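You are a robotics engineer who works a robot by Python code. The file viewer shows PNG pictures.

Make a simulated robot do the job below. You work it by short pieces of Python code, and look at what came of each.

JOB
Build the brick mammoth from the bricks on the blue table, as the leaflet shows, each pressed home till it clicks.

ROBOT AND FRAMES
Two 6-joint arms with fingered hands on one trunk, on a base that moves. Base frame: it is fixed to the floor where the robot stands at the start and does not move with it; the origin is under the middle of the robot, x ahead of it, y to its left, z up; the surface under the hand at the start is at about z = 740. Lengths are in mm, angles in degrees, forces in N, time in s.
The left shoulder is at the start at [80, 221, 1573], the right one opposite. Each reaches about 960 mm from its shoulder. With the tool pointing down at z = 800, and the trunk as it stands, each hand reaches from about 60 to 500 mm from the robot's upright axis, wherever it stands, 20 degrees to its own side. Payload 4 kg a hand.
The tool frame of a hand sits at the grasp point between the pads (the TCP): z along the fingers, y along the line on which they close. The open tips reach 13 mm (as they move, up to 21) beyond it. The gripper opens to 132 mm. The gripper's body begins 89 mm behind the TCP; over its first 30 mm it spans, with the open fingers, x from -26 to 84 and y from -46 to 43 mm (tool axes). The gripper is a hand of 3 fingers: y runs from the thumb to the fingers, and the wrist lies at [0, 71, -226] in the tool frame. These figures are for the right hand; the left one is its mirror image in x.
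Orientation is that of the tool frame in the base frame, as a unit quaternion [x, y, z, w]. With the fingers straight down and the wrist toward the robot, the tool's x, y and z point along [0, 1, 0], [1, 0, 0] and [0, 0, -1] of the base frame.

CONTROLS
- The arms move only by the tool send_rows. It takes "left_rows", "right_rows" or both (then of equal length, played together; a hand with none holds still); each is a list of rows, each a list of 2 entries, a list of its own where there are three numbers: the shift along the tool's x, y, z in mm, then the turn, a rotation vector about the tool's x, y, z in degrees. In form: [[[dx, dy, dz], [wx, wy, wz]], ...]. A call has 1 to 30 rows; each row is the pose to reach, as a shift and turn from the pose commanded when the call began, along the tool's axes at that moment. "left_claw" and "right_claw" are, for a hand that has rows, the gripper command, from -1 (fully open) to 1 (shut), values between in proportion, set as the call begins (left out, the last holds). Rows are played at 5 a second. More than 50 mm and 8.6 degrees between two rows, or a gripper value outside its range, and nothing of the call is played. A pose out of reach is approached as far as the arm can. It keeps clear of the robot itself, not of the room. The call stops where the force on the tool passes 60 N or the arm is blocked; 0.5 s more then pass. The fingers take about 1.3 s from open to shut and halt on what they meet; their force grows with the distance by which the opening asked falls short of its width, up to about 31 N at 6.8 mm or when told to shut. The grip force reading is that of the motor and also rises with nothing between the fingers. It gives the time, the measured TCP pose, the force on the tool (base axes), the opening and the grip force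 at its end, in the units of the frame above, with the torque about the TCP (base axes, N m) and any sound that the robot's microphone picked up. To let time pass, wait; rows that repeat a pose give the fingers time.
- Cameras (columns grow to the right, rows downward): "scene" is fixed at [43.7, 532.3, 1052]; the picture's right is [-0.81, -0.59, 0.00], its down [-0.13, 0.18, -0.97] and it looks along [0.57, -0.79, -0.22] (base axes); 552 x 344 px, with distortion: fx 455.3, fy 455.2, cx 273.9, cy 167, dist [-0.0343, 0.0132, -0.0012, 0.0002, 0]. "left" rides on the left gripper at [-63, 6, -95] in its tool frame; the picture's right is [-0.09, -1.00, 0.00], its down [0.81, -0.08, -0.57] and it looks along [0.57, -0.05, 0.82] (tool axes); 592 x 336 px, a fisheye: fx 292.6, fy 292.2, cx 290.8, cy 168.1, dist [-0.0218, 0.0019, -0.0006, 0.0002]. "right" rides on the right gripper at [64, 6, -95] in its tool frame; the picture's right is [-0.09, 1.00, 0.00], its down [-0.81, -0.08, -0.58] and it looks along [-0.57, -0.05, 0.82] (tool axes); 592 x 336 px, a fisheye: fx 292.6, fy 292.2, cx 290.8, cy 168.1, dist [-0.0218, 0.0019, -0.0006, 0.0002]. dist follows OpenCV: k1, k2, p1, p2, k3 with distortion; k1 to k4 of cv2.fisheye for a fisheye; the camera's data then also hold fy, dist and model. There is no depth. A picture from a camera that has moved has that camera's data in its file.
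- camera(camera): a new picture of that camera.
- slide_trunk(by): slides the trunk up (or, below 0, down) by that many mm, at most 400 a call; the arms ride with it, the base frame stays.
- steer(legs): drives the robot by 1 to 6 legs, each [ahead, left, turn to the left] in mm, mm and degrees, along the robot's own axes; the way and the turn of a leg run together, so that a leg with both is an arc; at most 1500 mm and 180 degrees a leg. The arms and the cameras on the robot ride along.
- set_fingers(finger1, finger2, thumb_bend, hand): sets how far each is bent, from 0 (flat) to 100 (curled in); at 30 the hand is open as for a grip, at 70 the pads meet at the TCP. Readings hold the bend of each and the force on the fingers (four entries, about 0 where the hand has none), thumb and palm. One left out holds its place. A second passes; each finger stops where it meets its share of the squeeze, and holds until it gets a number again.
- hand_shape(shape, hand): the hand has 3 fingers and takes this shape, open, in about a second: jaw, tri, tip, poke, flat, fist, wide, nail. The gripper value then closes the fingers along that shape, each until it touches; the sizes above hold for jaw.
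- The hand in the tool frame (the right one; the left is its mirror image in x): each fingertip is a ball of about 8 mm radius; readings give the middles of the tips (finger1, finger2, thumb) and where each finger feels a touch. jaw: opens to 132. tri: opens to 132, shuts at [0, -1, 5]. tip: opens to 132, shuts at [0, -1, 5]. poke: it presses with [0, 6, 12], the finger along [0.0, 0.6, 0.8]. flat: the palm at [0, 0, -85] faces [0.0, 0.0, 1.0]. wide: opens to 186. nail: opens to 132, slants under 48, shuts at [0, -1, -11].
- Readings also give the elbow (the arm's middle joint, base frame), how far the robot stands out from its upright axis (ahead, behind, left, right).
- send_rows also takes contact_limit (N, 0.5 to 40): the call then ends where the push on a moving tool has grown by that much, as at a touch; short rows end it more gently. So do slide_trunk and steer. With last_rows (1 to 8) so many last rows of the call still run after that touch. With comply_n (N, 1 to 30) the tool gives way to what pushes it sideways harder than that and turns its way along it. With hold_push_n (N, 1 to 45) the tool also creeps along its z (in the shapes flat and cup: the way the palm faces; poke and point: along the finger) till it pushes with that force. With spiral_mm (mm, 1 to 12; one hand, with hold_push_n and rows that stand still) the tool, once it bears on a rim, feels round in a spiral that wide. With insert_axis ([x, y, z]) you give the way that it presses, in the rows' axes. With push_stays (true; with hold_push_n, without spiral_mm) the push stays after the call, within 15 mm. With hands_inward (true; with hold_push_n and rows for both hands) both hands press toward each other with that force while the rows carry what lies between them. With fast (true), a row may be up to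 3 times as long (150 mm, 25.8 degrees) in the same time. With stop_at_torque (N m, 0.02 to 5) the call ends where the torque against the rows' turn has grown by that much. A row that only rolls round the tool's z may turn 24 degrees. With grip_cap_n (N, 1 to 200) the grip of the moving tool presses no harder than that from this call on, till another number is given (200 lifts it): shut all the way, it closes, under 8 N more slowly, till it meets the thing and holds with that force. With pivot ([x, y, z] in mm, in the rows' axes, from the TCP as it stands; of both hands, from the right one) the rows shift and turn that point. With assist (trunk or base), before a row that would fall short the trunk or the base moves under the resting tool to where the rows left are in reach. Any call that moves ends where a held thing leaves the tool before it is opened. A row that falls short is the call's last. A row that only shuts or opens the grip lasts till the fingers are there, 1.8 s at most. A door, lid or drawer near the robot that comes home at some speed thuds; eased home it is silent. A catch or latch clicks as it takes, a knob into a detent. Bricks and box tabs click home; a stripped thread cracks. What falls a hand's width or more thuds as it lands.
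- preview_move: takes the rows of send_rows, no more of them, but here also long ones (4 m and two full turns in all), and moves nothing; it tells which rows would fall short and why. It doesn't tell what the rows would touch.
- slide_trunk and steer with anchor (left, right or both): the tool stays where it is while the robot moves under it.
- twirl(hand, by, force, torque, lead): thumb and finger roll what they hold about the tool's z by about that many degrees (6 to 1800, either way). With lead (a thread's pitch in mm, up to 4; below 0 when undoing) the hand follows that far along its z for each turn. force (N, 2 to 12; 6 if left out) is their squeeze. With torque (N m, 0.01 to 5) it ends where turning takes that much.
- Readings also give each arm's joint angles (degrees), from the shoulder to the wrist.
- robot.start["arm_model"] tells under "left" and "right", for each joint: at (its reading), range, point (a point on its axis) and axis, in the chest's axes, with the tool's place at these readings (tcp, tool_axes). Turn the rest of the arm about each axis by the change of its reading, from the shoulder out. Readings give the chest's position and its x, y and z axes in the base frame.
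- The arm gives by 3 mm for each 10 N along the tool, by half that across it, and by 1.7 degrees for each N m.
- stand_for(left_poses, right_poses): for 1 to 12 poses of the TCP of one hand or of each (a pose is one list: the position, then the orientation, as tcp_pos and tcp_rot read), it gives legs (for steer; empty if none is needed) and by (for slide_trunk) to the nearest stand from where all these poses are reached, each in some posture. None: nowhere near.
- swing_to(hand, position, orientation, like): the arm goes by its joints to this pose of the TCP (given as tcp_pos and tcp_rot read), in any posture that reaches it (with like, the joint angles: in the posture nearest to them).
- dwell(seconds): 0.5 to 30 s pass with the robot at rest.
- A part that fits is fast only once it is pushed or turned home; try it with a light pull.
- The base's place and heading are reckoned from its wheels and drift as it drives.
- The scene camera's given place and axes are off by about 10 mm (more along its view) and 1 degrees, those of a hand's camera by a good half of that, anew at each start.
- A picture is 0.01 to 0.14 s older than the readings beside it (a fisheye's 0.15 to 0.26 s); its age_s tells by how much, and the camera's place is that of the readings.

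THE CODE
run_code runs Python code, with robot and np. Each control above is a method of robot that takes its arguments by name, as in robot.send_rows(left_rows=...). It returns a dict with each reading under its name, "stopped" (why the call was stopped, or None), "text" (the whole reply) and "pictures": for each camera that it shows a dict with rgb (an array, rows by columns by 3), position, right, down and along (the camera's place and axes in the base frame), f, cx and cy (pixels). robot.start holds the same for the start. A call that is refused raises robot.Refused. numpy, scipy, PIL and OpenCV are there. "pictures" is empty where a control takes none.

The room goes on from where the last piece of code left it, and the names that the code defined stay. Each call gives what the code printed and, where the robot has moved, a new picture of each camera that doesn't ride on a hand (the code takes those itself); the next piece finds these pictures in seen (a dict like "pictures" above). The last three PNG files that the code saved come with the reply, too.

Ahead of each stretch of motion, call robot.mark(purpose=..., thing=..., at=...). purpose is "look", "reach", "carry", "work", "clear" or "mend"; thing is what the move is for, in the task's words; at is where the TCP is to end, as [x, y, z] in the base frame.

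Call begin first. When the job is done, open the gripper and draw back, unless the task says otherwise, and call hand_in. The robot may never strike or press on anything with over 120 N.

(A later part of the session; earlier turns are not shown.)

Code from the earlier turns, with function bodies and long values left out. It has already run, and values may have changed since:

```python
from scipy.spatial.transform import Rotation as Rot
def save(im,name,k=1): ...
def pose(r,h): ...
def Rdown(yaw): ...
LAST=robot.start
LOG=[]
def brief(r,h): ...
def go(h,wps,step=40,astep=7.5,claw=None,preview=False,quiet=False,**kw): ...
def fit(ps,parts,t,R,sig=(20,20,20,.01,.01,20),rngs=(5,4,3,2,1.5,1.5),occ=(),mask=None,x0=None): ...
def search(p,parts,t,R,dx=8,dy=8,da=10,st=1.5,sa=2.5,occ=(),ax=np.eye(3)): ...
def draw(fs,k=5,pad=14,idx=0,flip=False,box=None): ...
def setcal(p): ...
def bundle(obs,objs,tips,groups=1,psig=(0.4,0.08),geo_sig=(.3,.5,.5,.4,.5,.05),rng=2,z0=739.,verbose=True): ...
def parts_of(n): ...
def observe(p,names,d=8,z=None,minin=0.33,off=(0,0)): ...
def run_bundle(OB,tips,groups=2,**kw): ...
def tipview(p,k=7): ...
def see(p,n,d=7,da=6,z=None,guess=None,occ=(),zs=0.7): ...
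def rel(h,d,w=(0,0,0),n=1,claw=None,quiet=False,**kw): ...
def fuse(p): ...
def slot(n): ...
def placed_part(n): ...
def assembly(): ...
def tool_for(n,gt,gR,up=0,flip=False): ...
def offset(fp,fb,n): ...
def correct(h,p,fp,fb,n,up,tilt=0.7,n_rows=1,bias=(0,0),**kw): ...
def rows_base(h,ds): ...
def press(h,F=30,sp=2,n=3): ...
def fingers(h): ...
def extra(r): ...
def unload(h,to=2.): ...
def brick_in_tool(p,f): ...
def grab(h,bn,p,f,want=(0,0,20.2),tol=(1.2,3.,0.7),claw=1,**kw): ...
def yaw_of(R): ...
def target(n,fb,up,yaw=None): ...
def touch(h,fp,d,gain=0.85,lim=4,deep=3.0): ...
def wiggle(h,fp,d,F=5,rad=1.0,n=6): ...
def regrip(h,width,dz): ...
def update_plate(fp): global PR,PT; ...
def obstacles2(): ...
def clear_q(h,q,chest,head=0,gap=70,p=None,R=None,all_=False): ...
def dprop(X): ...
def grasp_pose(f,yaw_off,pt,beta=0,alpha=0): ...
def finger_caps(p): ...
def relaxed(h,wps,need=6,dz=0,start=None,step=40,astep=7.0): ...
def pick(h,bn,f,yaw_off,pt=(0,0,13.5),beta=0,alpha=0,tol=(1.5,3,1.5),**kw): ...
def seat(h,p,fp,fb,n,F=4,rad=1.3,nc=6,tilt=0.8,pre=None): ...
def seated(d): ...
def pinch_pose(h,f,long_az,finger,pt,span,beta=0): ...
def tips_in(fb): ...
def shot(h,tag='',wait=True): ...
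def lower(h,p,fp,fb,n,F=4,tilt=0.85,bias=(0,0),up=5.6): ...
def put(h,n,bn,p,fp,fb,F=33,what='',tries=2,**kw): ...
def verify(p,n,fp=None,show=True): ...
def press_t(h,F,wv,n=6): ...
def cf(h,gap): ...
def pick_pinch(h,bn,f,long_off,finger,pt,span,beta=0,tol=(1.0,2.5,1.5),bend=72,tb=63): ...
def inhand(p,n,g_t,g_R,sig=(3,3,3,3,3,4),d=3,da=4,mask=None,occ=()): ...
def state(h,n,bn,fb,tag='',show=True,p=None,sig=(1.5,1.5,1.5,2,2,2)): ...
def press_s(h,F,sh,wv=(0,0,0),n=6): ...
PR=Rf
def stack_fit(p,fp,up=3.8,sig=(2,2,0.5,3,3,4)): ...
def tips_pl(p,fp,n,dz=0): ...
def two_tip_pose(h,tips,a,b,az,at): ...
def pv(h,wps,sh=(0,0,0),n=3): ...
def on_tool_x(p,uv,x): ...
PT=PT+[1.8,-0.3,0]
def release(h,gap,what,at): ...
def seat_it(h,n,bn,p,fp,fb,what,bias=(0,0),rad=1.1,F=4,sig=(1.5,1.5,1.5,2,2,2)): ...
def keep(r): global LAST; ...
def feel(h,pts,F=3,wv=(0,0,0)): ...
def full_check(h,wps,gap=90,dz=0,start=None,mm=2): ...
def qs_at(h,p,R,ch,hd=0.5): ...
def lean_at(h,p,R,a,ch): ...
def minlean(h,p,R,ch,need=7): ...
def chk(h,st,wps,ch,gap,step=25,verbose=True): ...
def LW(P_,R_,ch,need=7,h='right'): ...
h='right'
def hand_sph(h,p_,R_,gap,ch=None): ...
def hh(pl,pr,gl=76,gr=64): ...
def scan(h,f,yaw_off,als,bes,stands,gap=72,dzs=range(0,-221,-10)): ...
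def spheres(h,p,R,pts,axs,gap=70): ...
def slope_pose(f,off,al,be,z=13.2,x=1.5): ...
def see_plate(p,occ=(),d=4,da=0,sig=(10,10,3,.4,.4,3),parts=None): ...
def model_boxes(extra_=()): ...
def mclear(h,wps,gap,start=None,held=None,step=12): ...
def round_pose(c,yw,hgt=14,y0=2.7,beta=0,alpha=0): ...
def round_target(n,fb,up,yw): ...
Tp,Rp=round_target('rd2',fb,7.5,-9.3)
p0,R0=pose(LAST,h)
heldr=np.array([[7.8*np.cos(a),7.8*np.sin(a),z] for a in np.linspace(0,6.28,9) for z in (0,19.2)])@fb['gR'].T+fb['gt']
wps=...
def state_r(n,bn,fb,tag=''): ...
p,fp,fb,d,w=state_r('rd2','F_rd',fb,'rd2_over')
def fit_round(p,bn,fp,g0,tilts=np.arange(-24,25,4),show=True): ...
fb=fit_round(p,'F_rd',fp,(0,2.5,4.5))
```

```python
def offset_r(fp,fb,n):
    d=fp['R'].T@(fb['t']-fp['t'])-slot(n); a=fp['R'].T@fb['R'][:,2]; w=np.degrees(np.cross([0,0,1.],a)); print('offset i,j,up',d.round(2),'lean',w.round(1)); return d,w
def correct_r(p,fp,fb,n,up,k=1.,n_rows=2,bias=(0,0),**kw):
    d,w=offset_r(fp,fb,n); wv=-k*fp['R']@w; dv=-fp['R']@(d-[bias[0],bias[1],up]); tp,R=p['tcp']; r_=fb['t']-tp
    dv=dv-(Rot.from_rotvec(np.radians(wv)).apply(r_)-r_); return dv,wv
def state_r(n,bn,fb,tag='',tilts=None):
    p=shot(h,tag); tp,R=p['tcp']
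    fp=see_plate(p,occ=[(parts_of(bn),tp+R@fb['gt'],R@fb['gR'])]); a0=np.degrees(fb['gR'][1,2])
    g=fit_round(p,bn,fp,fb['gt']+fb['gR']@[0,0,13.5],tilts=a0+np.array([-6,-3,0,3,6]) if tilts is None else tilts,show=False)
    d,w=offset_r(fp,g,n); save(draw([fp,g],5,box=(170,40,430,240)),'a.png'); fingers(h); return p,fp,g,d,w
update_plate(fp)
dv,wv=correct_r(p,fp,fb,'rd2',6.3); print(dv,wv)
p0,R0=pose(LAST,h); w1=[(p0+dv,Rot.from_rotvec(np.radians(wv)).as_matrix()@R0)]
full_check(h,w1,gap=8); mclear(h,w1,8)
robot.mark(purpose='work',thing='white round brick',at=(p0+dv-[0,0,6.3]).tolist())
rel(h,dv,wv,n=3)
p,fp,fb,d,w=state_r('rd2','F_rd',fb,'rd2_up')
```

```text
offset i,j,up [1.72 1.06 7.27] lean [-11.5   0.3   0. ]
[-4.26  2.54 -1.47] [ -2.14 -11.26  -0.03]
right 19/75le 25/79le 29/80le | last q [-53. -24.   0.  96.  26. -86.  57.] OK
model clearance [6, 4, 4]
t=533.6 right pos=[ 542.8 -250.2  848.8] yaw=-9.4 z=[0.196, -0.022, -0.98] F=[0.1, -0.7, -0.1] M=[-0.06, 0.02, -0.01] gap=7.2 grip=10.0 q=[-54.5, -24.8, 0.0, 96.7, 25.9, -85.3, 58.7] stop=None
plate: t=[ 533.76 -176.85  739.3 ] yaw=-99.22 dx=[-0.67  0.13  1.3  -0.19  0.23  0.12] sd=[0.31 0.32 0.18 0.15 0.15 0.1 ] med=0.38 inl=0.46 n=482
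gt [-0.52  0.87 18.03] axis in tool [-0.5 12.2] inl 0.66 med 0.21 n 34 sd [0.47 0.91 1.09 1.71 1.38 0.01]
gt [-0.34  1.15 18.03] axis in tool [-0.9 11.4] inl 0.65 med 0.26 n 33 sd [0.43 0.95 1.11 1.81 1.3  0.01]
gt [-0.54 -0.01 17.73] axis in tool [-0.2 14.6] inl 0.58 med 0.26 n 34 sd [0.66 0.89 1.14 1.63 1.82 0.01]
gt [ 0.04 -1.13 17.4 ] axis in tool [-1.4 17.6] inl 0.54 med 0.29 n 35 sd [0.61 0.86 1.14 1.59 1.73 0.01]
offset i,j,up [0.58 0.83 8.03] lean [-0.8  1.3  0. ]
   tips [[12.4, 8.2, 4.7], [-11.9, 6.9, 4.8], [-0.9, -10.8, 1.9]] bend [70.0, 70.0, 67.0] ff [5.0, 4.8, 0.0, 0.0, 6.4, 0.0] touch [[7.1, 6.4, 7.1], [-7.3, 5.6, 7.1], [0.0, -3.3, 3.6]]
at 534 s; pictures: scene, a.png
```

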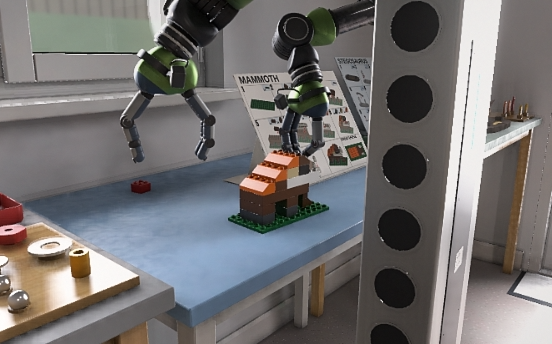

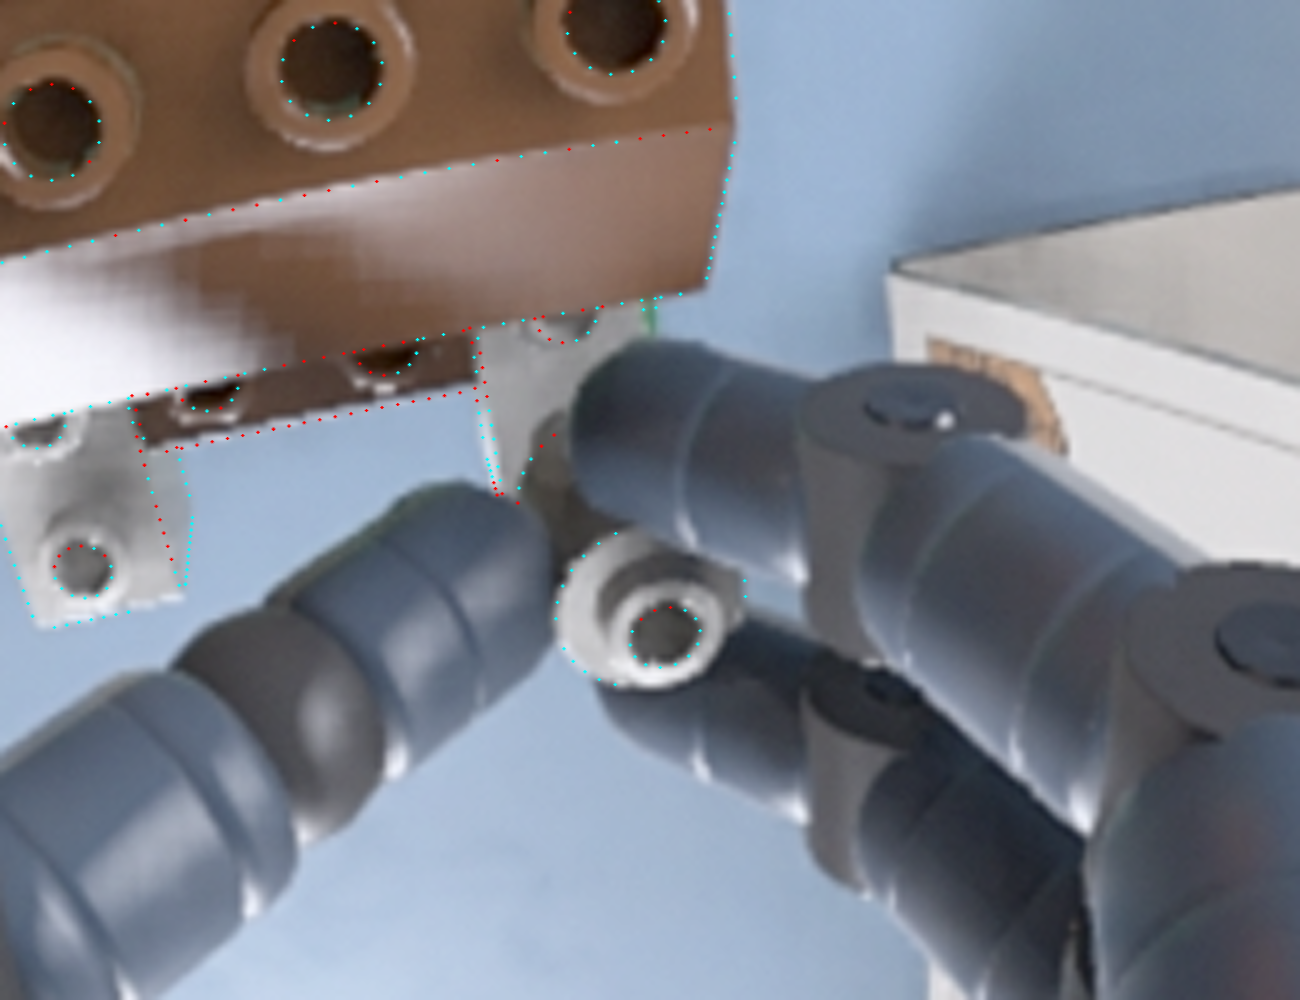

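```python
update_plate(fp)
def lower_r(p,fp,fb,n,to=3.5,k=0.,bias=(0,0)):
    d,w=offset_r(fp,fb,n); dv,wv=correct_r(p,fp,fb,n,d[2],k=k,bias=bias); R=pose(LAST,h)[1]; z2=d[2]-to
    r=keep(robot.send_rows(**{h+'_rows':[[(R.T@(dv+[0,0,-z*z2])).tolist(),(R.T@wv).tolist()] for z in (0.3,0.6,0.82,1.)]})); brief(r,h); extra(r); return r
lower_r(p,fp,fb,'rd2',to=3.7,k=0.3)
p,fp,fb,d,w=state_r('rd2','F_rd',fb,'rd2_low'); print(LAST['right_mean force'])
```

```text
offset i,j,up [0.58 0.83 8.03] lean [-0.8  1.3  0. ]
offset i,j,up [0.58 0.83 8.03] lean [-0.8  1.3  0. ]
t=535.2 right pos=[ 542.3 -249.6  843.5] yaw=-9.5 z=[0.202, -0.029, -0.979] F=[0.1, -0.5, 1.4] M=[-0.01, 0.02, 0.01] gap=7.1 grip=9.7 q=[-55.3, -24.3, 0.0, 95.4, 25.6, -84.4, 59.3] stop=None
plate: t=[ 533.25 -176.85  740.  ] yaw=-99.18 dx=[-0.51 -0.    2.   -0.24  0.25  0.04] sd=[0.33 0.33 0.17 0.16 0.16 0.1 ] med=0.41 inl=0.45 n=448
gt [-0.82  0.56 17.86] axis in tool [ 0.7 13.1] inl 0.72 med 0.2 n 35 sd [0.53 0.77 1.08 1.39 1.52 0.01]
gt [-0.55  0.84 17.87] axis in tool [ 0.  12.3] inl 0.71 med 0.21 n 35 sd [0.47 0.75 1.07 1.39 1.36 0.01]
gt [-0.33  1.18 17.9 ] axis in tool [-0.5 11.3] inl 0.66 med 0.24 n 34 sd [0.5  0.76 1.08 1.42 1.47 0.01]
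gt [-0.5  -0.99 17.54] axis in tool [-0.1 17.1] inl 0.53 med 0.21 n 34 sd [0.62 0.99 1.17 1.81 1.7  0.01]
offset i,j,up [-0.01  0.28  2.63] lean [-1.3 -0.1  0. ]
   tips [[12.4, 8.2, 4.7], [-11.9, 6.9, 4.8], [-0.9, -10.8, 1.9]] bend [70.0, 70.0, 67.0] ff [5.5, 5.6, 0.1, 0.1, 6.8, 0.0] touch [[6.8, 6.1, 8.1], [-6.4, 6.0, 8.4], [0.5, -3.9, 4.1]]
[0.39, -0.33, 2.21]
at 536 s; pictures: scene, a.png
```

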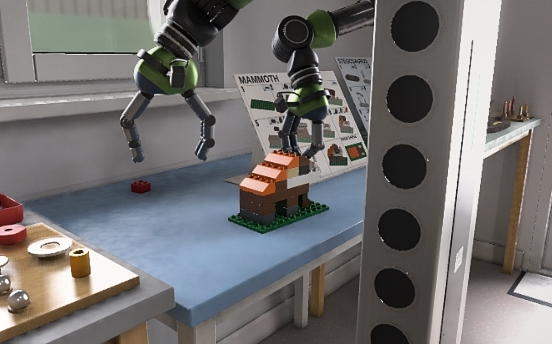

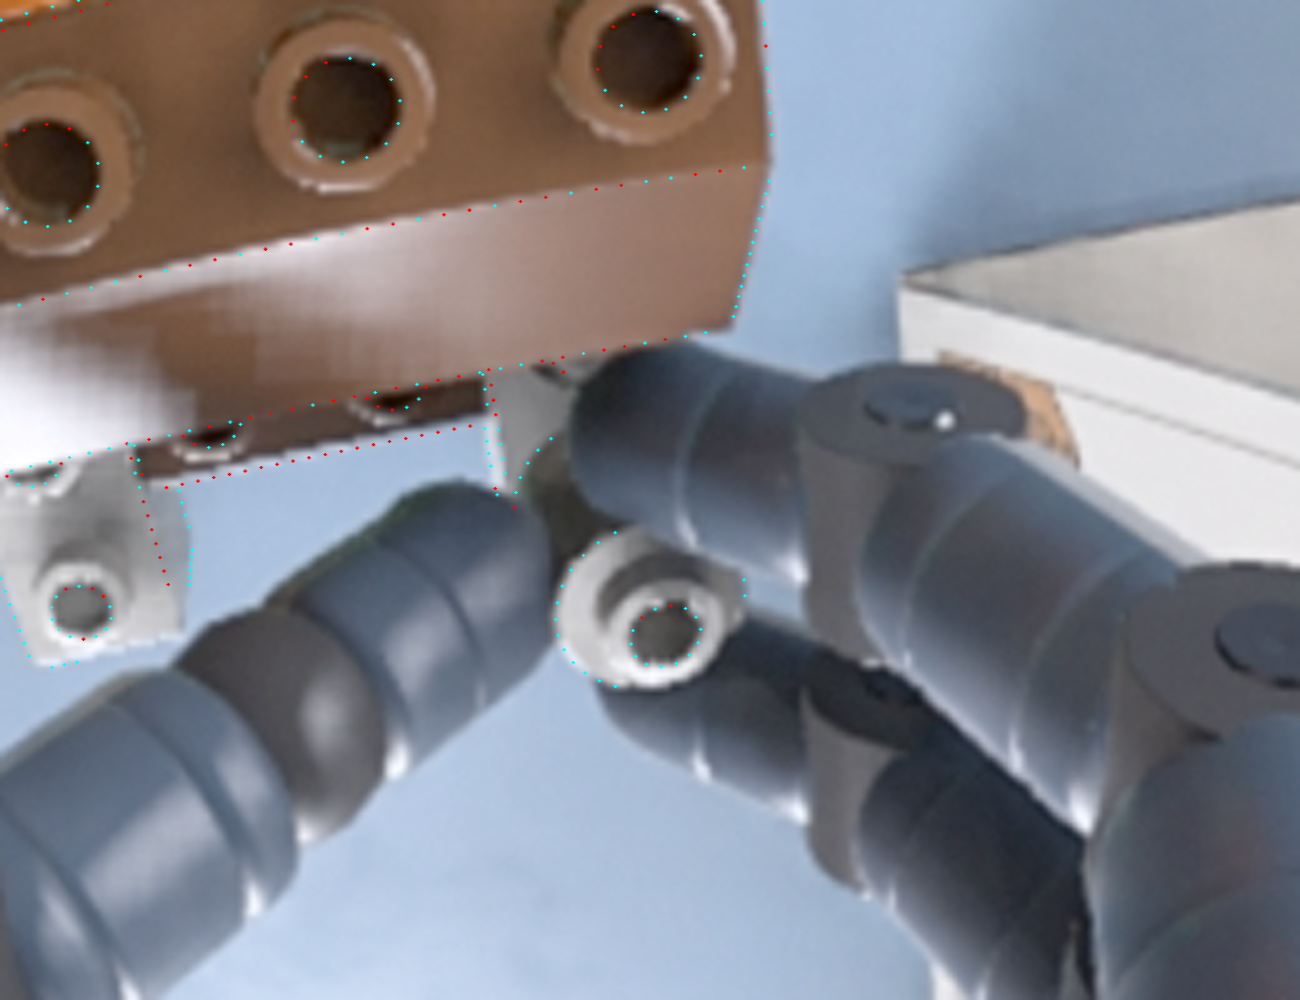

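```python
r=press_s(h,7,[0,0,0])
p,fp,fb,d,w=state_r('rd2','F_rd',fb,'rd2_press'); print(LAST['right_mean force'])
```

```text
t=537.0 right pos=[ 541.8 -251.1  841.6] yaw=-9.5 z=[0.203, -0.031, -0.979] F=[-0.2, -1.2, 6.6] M=[-0.05, -0.03, 0.0] gap=7.0 grip=9.9 q=[-55.5, -24.2, 0.0, 95.3, 25.6, -84.2, 59.5] stop=None
   tips [[12.4, 8.2, 4.7], [-12.2, 6.7, 4.2], [-0.9, -10.8, 1.9]] bend [70.0, 70.0, 67.0] ff [6.5, 7.6, 0.0, 0.0, 7.4, 0.1] touch [[8.6, 6.2, 7.2], [-6.8, 6.0, 10.2], [-0.2, -3.8, 4.2]]
plate: t=[ 533.19 -177.47  739.09] yaw=-99.27 dx=[-0.57 -0.61  1.09 -0.18  0.25 -0.05] sd=[0.34 0.33 0.16 0.16 0.17 0.1 ] med=0.44 inl=0.43 n=448
gt [-0.81  0.95 17.79] axis in tool [ 1. 12.] inl 0.66 med 0.18 n 36 sd [0.48 0.75 1.06 1.41 1.4  0.01]
gt [-0.59  1.21 17.81] axis in tool [ 0.4 11.2] inl 0.66 med 0.21 n 35 sd [0.5  0.76 1.08 1.42 1.45 0.01]
gt [-1.06  0.46 17.71] axis in tool [ 1.6 13.4] inl 0.6 med 0.26 n 35 sd [0.6  0.79 1.08 1.48 1.69 0.01]
gt [-0.17  1.9  18.03] axis in tool [-0.7  9.4] inl 0.53 med 0.39 n 34 sd [0.54 0.86 1.17 1.7  1.48 0.01]
offset i,j,up [-0.03  0.39  2.28] lean [-0.  -0.5  0. ]
   tips [[12.4, 8.2, 4.7], [-12.2, 6.7, 4.2], [-0.9, -10.8, 1.9]] bend [70.0, 70.0, 67.0] ff [6.5, 7.6, 0.0, 0.0, 7.4, 0.1] touch [[8.6, 6.2, 7.2], [-6.8, 6.0, 10.2], [-0.2, -3.8, 4.2]]
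[-0.11, -0.83, 5.32]
at 537 s; pictures: scene, a.png
```

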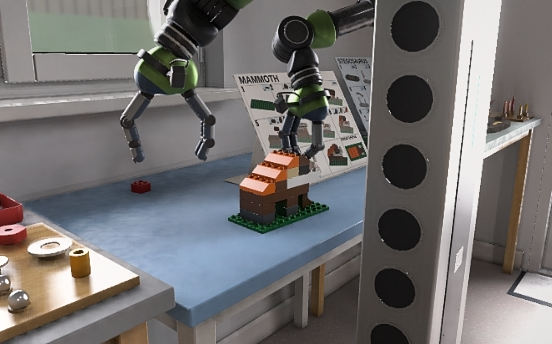

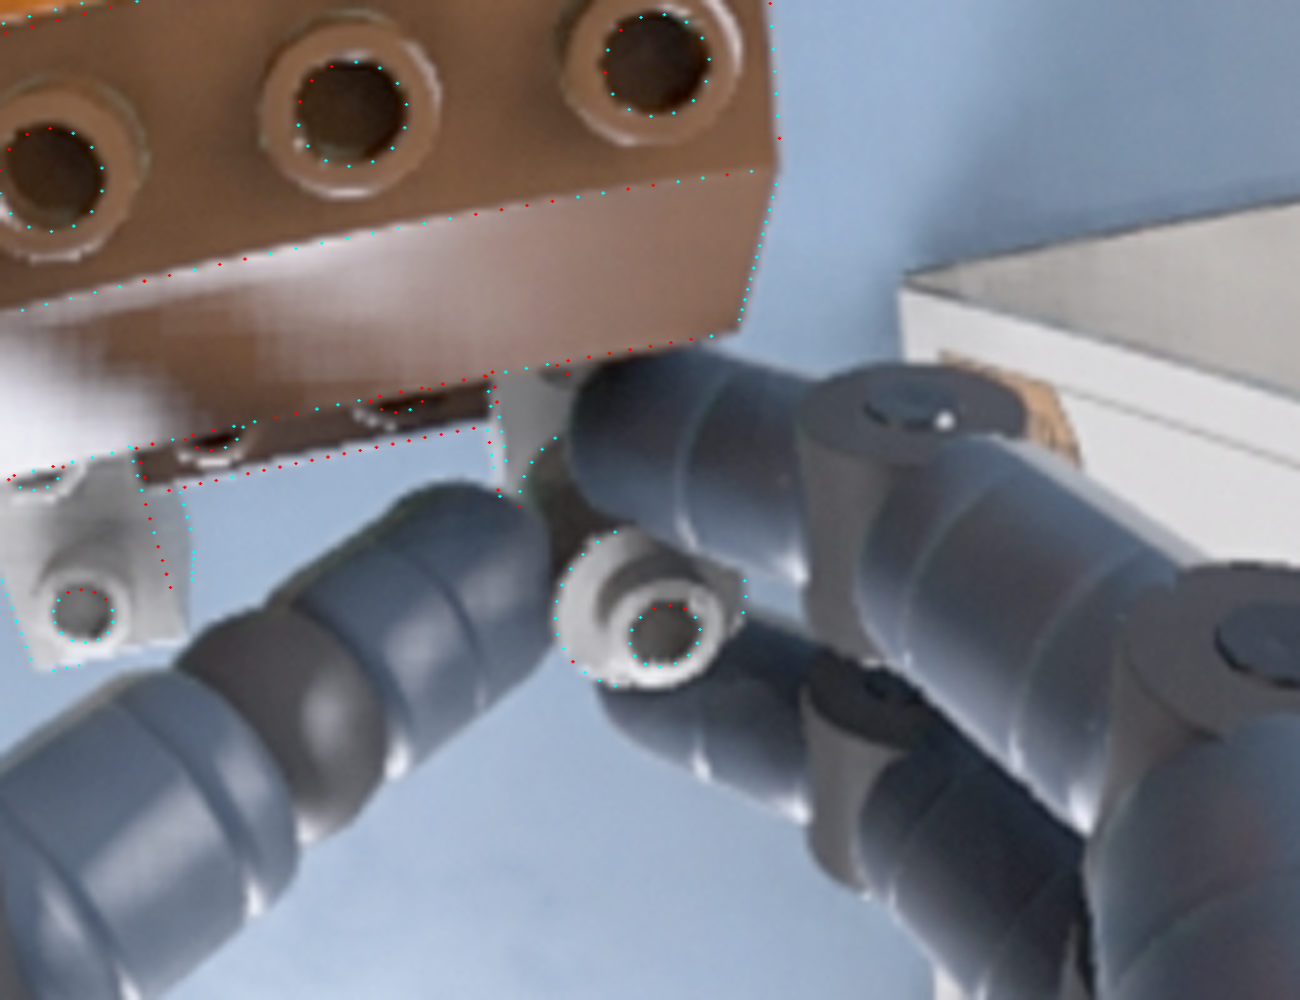

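```python
r=press_s(h,11,[0,0,0])
p,fp,fb,d,w=state_r('rd2','F_rd',fb,'rd2_press2'); print(LAST['right_mean force'])
```

```text
t=538.5 right pos=[ 542.3 -249.6  841.5] yaw=-9.5 z=[0.203, -0.031, -0.979] F=[0.3, -2.7, 12.3] M=[-0.09, -0.05, 0.0] gap=6.7 grip=10.2 q=[-55.7, -24.2, 0.0, 95.1, 25.5, -84.0, 59.6] stop=None
   tips [[12.4, 8.2, 4.7], [-12.1, 7.5, 3.7], [-0.9, -10.8, 1.9]] bend [70.0, 70.0, 67.0] ff [9.2, 11.7, 0.0, 0.0, 8.3, 0.0] touch [[7.5, 5.9, 7.2], [-8.1, 6.0, 12.2], [-0.5, -3.8, 2.8]]
plate: t=[ 533.83 -177.02  739.34] yaw=-99.21 dx=[-1.53 -1.77 -3.16 -0.32  0.27  0.01] sd=[0.34 0.36 0.16 0.17 0.17 0.1 ] med=0.40 inl=0.46 n=444
gt [-1.12  0.98 17.54] axis in tool [ 2.1 12.6] inl 0.6 med 0.38 n 34 sd [0.57 0.83 1.14 1.47 1.6  0.01]
gt [-0.73  1.44 17.52] axis in tool [ 1.2 11.3] inl 0.6 med 0.27 n 35 sd [0.49 0.85 1.09 1.6  1.42 0.01]
gt [-0.43  1.88 17.57] axis in tool [ 0.5 10.1] inl 0.59 med 0.35 n 36 sd [0.49 0.82 1.1  1.58 1.42 0.01]
gt [-0.41  3.36 18.04] axis in tool [0.3 6.4] inl 0.49 med 0.32 n 30 sd [0.56 1.17 1.2  2.42 1.6  0.01]
offset i,j,up [0.03 0.15 1.64] lean [-0.7 -1.5  0. ]
   tips [[12.4, 8.2, 4.7], [-12.1, 7.5, 3.7], [-0.9, -10.8, 1.9]] bend [70.0, 70.0, 67.0] ff [9.2, 11.7, 0.0, 0.0, 8.3, 0.0] touch [[7.5, 5.9, 7.2], [-8.1, 6.0, 12.2], [-0.5, -3.8, 2.8]]
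[-0.03, -1.64, 9.34]
at 539 s; pictures: scene, a.png
```

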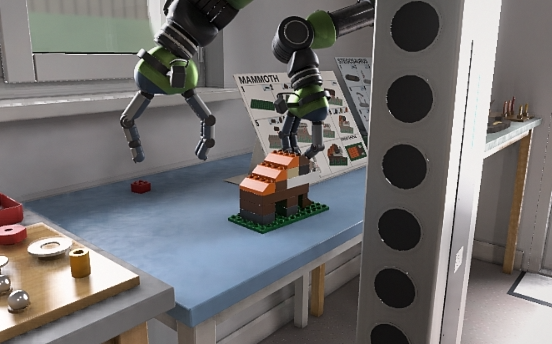

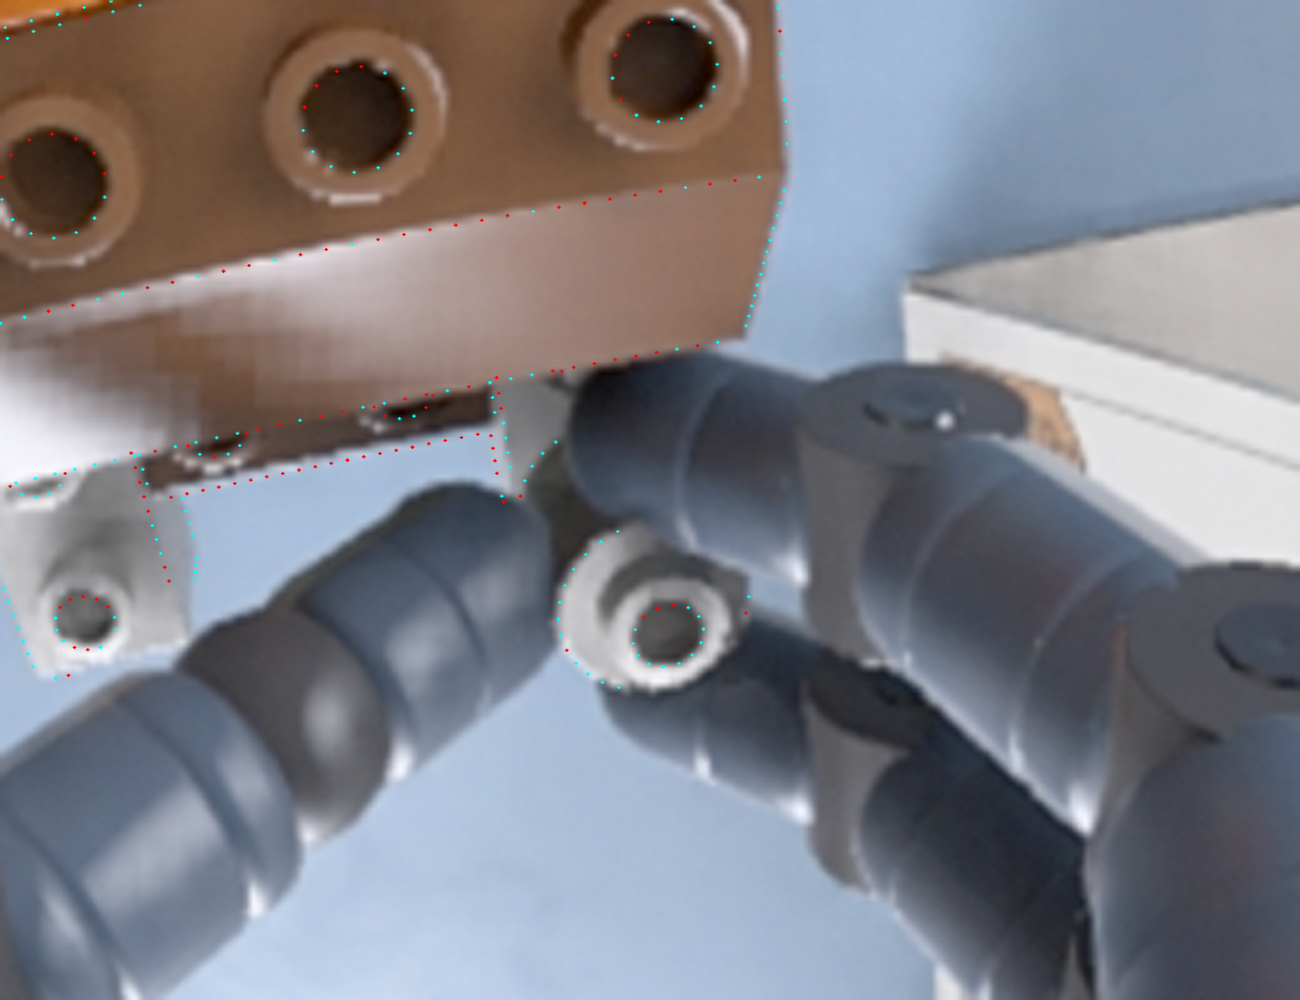

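```python
prev=None
for r in LOG:
    for hh_ in ('left','right'):
        F=r.get(hh_+'_ft_force')
        if F is not None and (F[2]>5.5 or ('heard' in r['text'] )) :
            if F[2]>3: print(r['t'],hh_,r[hh_+'_tcp_pos'],F,r.get(hh_+'_mean force'),r[hh_+'_wrist_torque'],'CLICK' if 'click' in r['text'] else '')
import PIL.Image as I
sc=robot.camera(camera='scene')['pictures']['scene']
im=I.fromarray(sc['rgb']).crop((250,120,350,220)).resize((1000,1000),I.BICUBIC); im.save('b.png')
im=I.fromarray(p['rgb']).crop((230,90,360,200)).resize((1040,880),I.BICUBIC); im.save('c.png')
```

```text
51.6 right [522.6, -180.5, 763.2] [-1.3, -5.0, 28.9] [-0.63, -4.14, 21.68] [-0.01, -0.02, -0.06] 
53.2 right [522.8, -180.4, 762.9] [0.2, -7.8, 42.6] [-0.37, -7.7, 39.2] [-0.08, 0.08, -0.03] 
53.7 right [522.8, -180.4, 762.9] [-0.9, -8.3, 42.0] [-0.21, -8.12, 43.16] [-0.07, 0.1, -0.04] 
54.6 right [522.6, -180.5, 763.3] [2.4, -1.8, 10.9] None [-0.01, 0.01, -0.01] 
59.8 right [521.5, -181.0, 763.9] [-2.3, -7.6, 34.9] [-1.44, -5.38, 24.82] [0.02, 0.28, -0.05] CLICK
60.7 right [520.9, -181.5, 765.0] [-0.8, 0.7, 5.7] None [0.06, 0.31, 0.0] 
79.8 left [530.1, -117.6, 764.6] [-1.3, 5.1, 32.0] [-1.84, 3.84, 24.14] [0.06, 0.15, 0.04] 
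85.7 left [532.0, -116.9, 764.3] [-0.6, 8.1, 32.0] [0.1, 5.32, 21.4] [0.0, 0.32, 0.01] CLICK
117.4 right [512.0, -235.8, 762.0] [-5.0, -1.3, 21.0] [-1.38, -1.35, 14.79] [-0.2, -0.03, -0.02] CLICK
133.1 right [519.8, -184.6, 779.1] [-0.3, -3.0, 31.2] [0.12, -2.44, 21.99] [-0.04, -0.03, -0.03] CLICK
151.8 left [529.5, -123.6, 780.6] [0.8, 4.5, 31.5] [0.28, 3.14, 20.8] [-0.01, 0.17, -0.01] CLICK
160.7 left [662.0, -5.2, 756.8] [0.4, 3.1, 8.4] [0.68, 1.7, 5.9] [-0.13, 0.16, -0.02] 
172.7 left [524.5, -243.6, 781.3] [1.3, 1.0, 12.1] [1.0, -0.1, 7.25] [0.06, 0.17, -0.02] CLICK
194.0 left [510.1, -149.2, 800.4] [1.2, 5.4, 30.7] [0.97, 4.07, 21.55] [0.03, 0.12, -0.03] CLICK
222.4 right [536.2, -169.8, 801.5] [-0.3, -4.0, 33.0] [-0.59, -4.27, 29.49] [0.29, -0.08, 0.01] CLICK
242.5 left [517.4, -241.3, 801.1] [2.1, 1.5, 11.7] [0.7, 0.34, 7.6] [0.03, 0.13, 0.02] 
262.6 left [523.4, -228.5, 822.8] [0.9, -0.8, 4.0] [-0.01, -0.11, 4.21] [-0.02, -0.06, 0.0] CLICK
264.1 left [522.7, -228.7, 822.5] [-0.3, 2.4, 15.0] [-1.15, 3.03, 13.16] [-0.01, 0.16, -0.03] 
282.4 left [523.7, -218.4, 826.4] [-0.5, 1.3, 6.8] None [0.01, 0.0, -0.05] 
282.9 left [523.7, -218.4, 826.3] [-0.6, -0.2, 6.4] [-0.7, 0.99, 6.23] [0.02, 0.0, -0.02] 
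284.3 left [524.5, -218.0, 820.9] [-1.1, 5.6, 27.9] [-1.13, 3.51, 19.79] [0.08, 0.07, 0.0] CLICK
285.0 left [523.8, -218.2, 822.9] [0.7, -0.7, 5.7] None [0.02, 0.08, -0.04] 
303.2 left [507.1, -179.1, 823.0] [0.0, 2.3, 19.5] [-0.77, 2.86, 18.83] [0.02, 0.06, 0.01] CLICK
323.2 right [555.2, -184.3, 824.2] [-1.9, -1.9, 20.9] [-1.0, -2.78, 18.45] [-0.04, -0.02, 0.02] CLICK
349.5 left [529.2, -180.6, 835.5] [-5.9, 1.9, 22.7] [-5.02, 2.1, 19.95] [0.17, -0.06, 0.15] CLICK
366.4 left [543.9, -117.5, 818.1] [-0.8, 5.0, 30.2] [-1.48, 2.27, 20.23] [0.05, 0.23, 0.04] CLICK
404.6 right [535.7, -147.0, 821.9] [-1.8, -5.0, 29.6] [-1.13, -3.52, 19.52] [0.0, -0.04, -0.03] CLICK
438.1 right [529.0, -149.4, 835.8] [-3.7, -5.3, 31.0] [-1.99, -3.94, 18.29] [-0.04, -0.28, -0.03] CLICK
454.0 right [532.0, -178.4, 842.1] [-1.6, -5.3, 31.8] [-0.23, -4.68, 21.81] [-0.05, -0.05, -0.04] CLICK
471.4 right [526.6, -208.7, 841.6] [-1.1, -5.0, 31.4] [-0.39, -3.12, 20.04] [-0.04, 0.0, -0.04] CLICK
498.5 right [524.4, -178.6, 856.5] [-4.1, -4.8, 31.3] [-1.26, -3.75, 21.2] [-0.12, -0.42, 0.03] CLICK
520.2 right [528.0, -206.7, 857.5] [-0.9, -3.7, 31.2] [-0.7, -2.34, 20.51] [0.0, 0.01, 0.06] CLICK
537.0 right [541.8, -251.1, 841.6] [-0.2, -1.2, 6.6] [-0.11, -0.83, 5.32] [-0.05, -0.03, 0.0] 
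538.5 right [542.3, -249.6, 841.5] [0.3, -2.7, 12.3] [-0.03, -1.64, 9.34] [-0.09, -0.05, 0.0]
at 539 s; pictures: b.png, c.png
```

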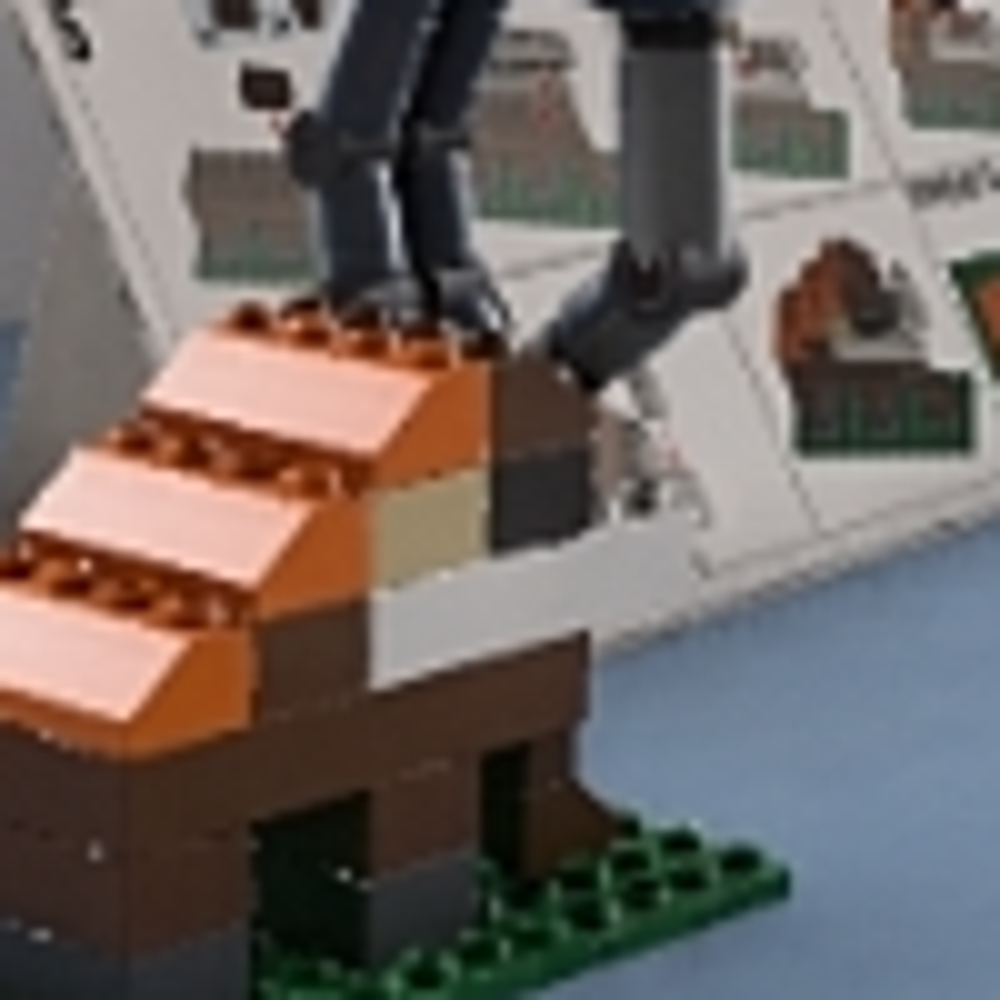

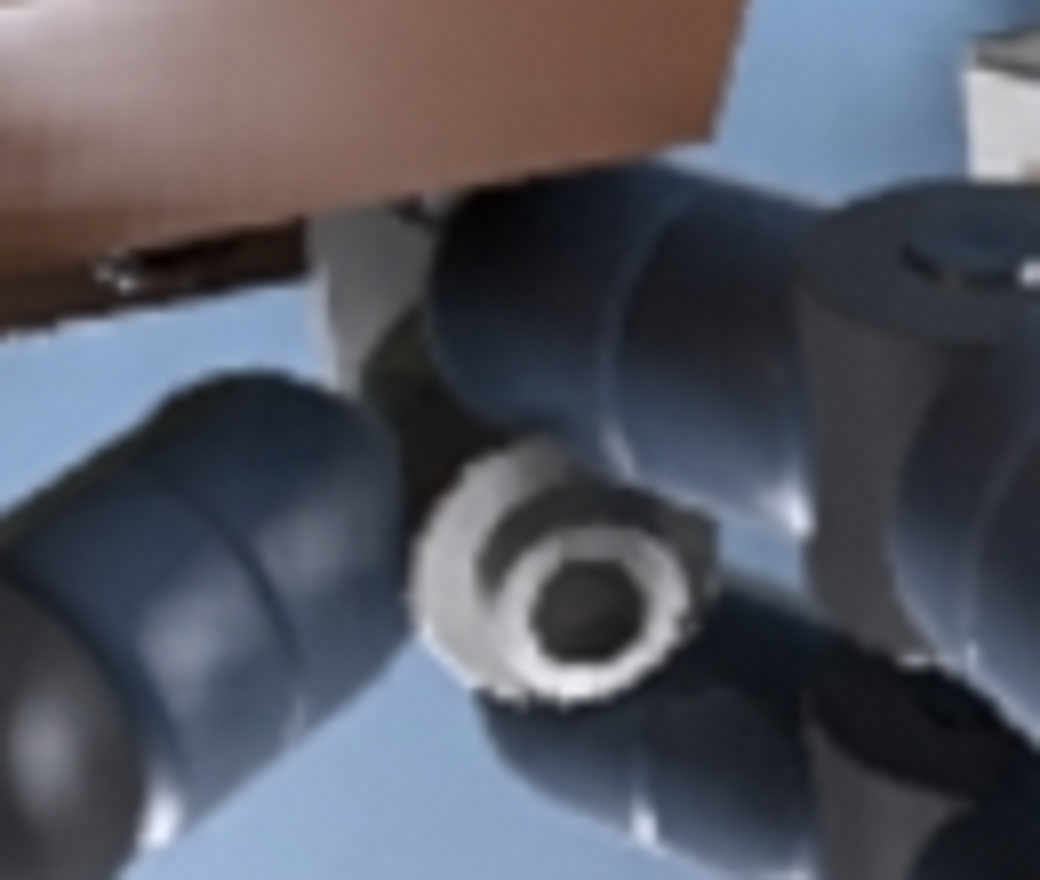

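```python
r=feel(h,[(0.3,0),(0.6,0),(1.0,0),(1.4,0),(1.7,0),(1.4,0.6),(1.4,-0.6),(1.3,0),(1.3,0)],F=4)
p,fp,fb,d,w=state_r('rd2','F_rd',fb,'rd2_feel'); print(LAST['right_mean force'])
```

```text
t=540.8 right pos=[ 542.4 -250.   841.1] yaw=-9.3 z=[0.201, -0.028, -0.979] F=[1.3, 0.5, 3.4] M=[0.03, -0.06, 0.02] gap=7.0 grip=10.8 q=[-55.3, -24.3, 0.0, 95.0, 25.6, -83.9, 59.1] stop=None
plate: t=[ 533.43 -175.96  739.3 ] yaw=-99.18 dx=[-0.33 -0.71 -0.2  -0.21  0.25  0.04] sd=[0.33 0.33 0.16 0.16 0.16 0.1 ] med=0.43 inl=0.43 n=442
gt [-0.95  0.39 17.31] axis in tool [ 0.6 15.4] inl 0.63 med 0.26 n 28 sd [0.73 1.13 1.23 2.15 1.95 0.01]
gt [-0.71  1.31 17.22] axis in tool [ 0.5 13.1] inl 0.6 med 0.3 n 30 sd [0.53 1.07 1.22 1.91 1.49 0.01]
gt [-0.83 -0.51 17.22] axis in tool [ 0.2 17.8] inl 0.6 med 0.25 n 31 sd [0.62 1.04 1.22 1.89 1.7  0.01]
gt [-0.48  3.79 17.67] axis in tool [0.1 7.2] inl 0.5 med 0.37 n 27 sd [0.54 1.2  1.26 2.44 1.51 0.01]
offset i,j,up [ 1.12 -0.41  0.74] lean [-3.7 -0.   0. ]
   tips [[10.9, 7.8, 3.7], [-12.2, 8.1, 5.1], [-0.9, -10.8, 1.9]] bend [70.0, 70.0, 68.0] ff [9.1, 7.9, 0.0, 0.0, 7.6, 0.0] touch [[6.5, 6.9, 9.8], [-7.0, 6.4, 8.6], [0.8, -2.4, 3.4]]
Traceback (most recent call last):
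  File "code232", line 2, in <module>
    p,fp,fb,d,w=state_r('rd2','F_rd',fb,'rd2_feel'); print(LAST['right_mean force'])
                                                           ~~~~^^^^^^^^^^^^^^^^^^^^
KeyError: 'right_mean force'
at 541 s; pictures: scene, a.png
```

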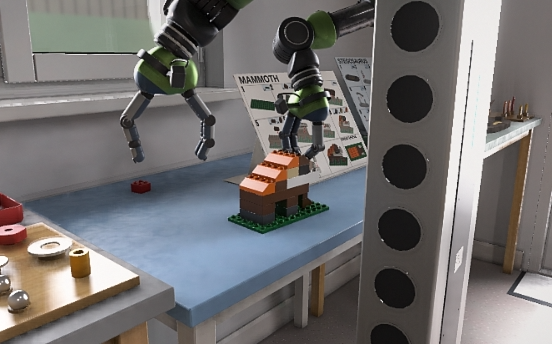

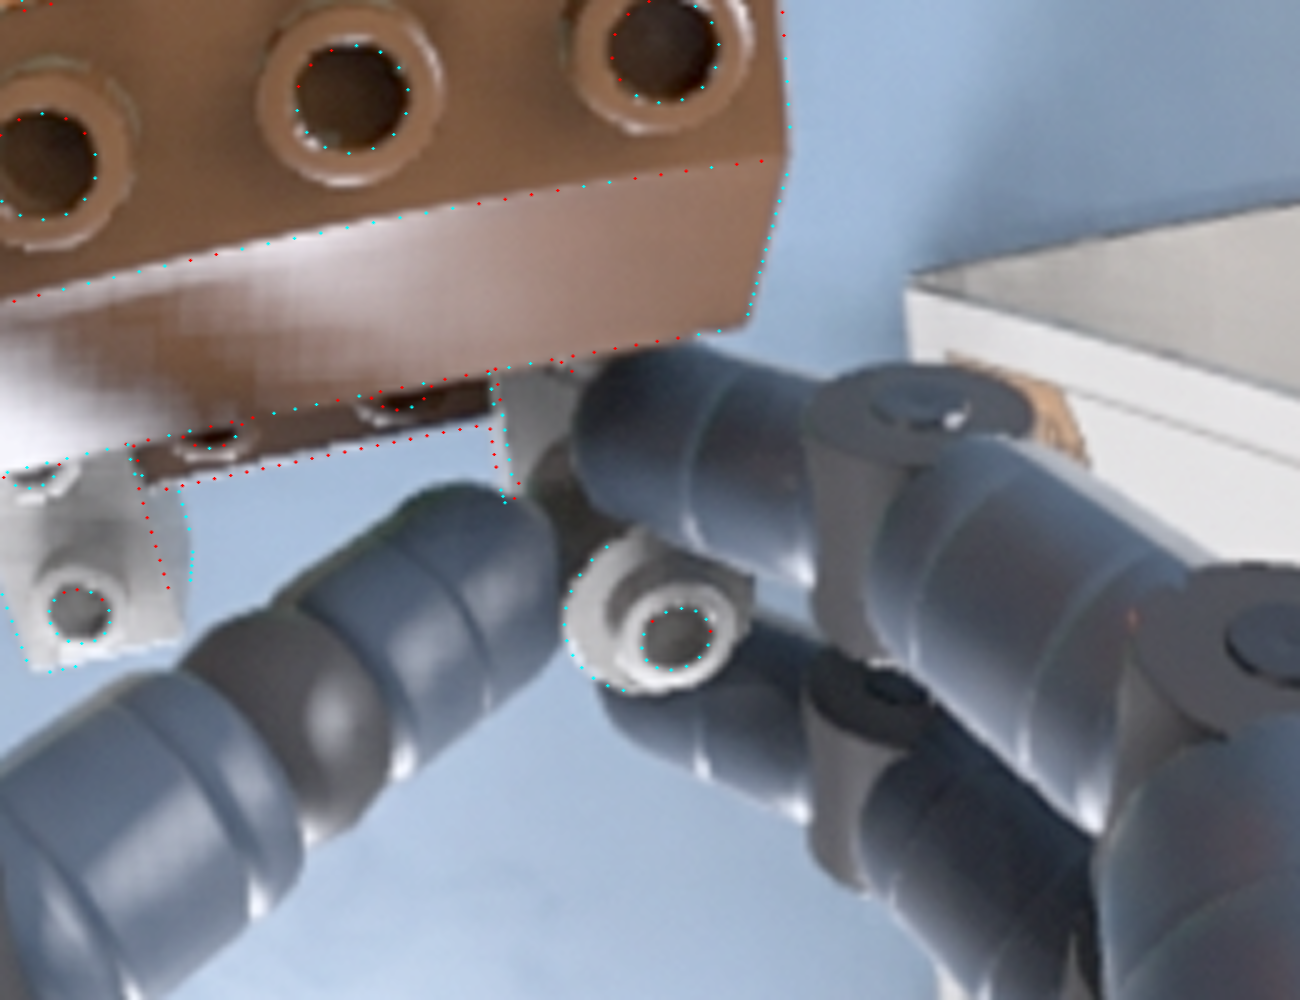

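```python
wv=fp['R']@np.array([2.0,0,0]); r_=p['tcp'][1]@np.array([0.2,1.5,15.3]); sh=-(Rot.from_rotvec(np.radians(wv)).apply(r_)-r_); print(wv,sh)
r=press_s(h,10,sh,wv)
p,fp,fb,d,w=state_r('rd2','F_rd',fb,'rd2_press3'); print(LAST.get('right_mean force'), (fp['R'].T@(p['tcp'][0]-fp['t'])-slot('rd2')))
```

```text
[-0.32 -1.97  0.01] [-0.5   0.08 -0.17]
t=542.2 right pos=[ 541.2 -251.2  838.6] yaw=-9.4 z=[0.231, -0.03, -0.972] F=[-0.6, -1.1, 9.1] M=[0.04, -0.07, 0.02] gap=7.5 grip=9.8 q=[-57.3, -24.7, 0.0, 94.9, 24.7, -81.8, 60.7] stop=None
   tips [[10.9, 7.8, 3.7], [-12.2, 8.1, 5.1], [-0.9, -10.8, 1.9]] bend [70.0, 70.0, 68.0] ff [13.5, 8.1, 0.1, 0.0, 8.4, 0.0] touch [[10.0, 7.1, 10.0], [-7.2, 5.9, 9.4], [0.7, -3.1, 3.4]]
plate: t=[ 534.03 -177.74  739.07] yaw=-99.11 dx=[-0.53 -0.89 -0.43 -0.53  0.23  0.11] sd=[0.34 0.37 0.16 0.18 0.17 0.09] med=0.35 inl=0.49 n=422
gt [-0.58 -0.26 17.09] axis in tool [-0.4 17.7] inl 0.62 med 0.35 n 27 sd [0.77 1.17 1.24 2.24 2.08 0.01]
gt [-1.03  1.65 17.43] axis in tool [ 0.6 12.8] inl 0.59 med 0.44 n 27 sd [0.78 1.16 1.23 2.26 2.13 0.01]
gt [-0.64  0.55 17.13] axis in tool [-0.1 15.6] inl 0.59 med 0.35 n 27 sd [0.76 1.16 1.23 2.24 2.08 0.01]
gt [-0.49 -1.28 16.81] axis in tool [-0.5 20.3] inl 0.49 med 0.33 n 28 sd [0.78 1.17 1.25 2.25 2.11 0.01]
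offset i,j,up [ 0.5  -1.35 -1.63] lean [-4.3  1.4  0. ]
   tips [[10.9, 7.8, 3.7], [-12.2, 8.1, 5.1], [-0.9, -10.8, 1.9]] bend [70.0, 70.0, 68.0] ff [13.5, 8.1, 0.1, 0.0, 8.4, 0.0] touch [[10.0, 7.1, 10.0], [-7.2, 5.9, 9.4], [0.7, -3.1, 3.4]]
[0.55, -0.67, 8.24] [ 0.2  -5.13 15.05]
at 542 s; pictures: scene, a.png
```

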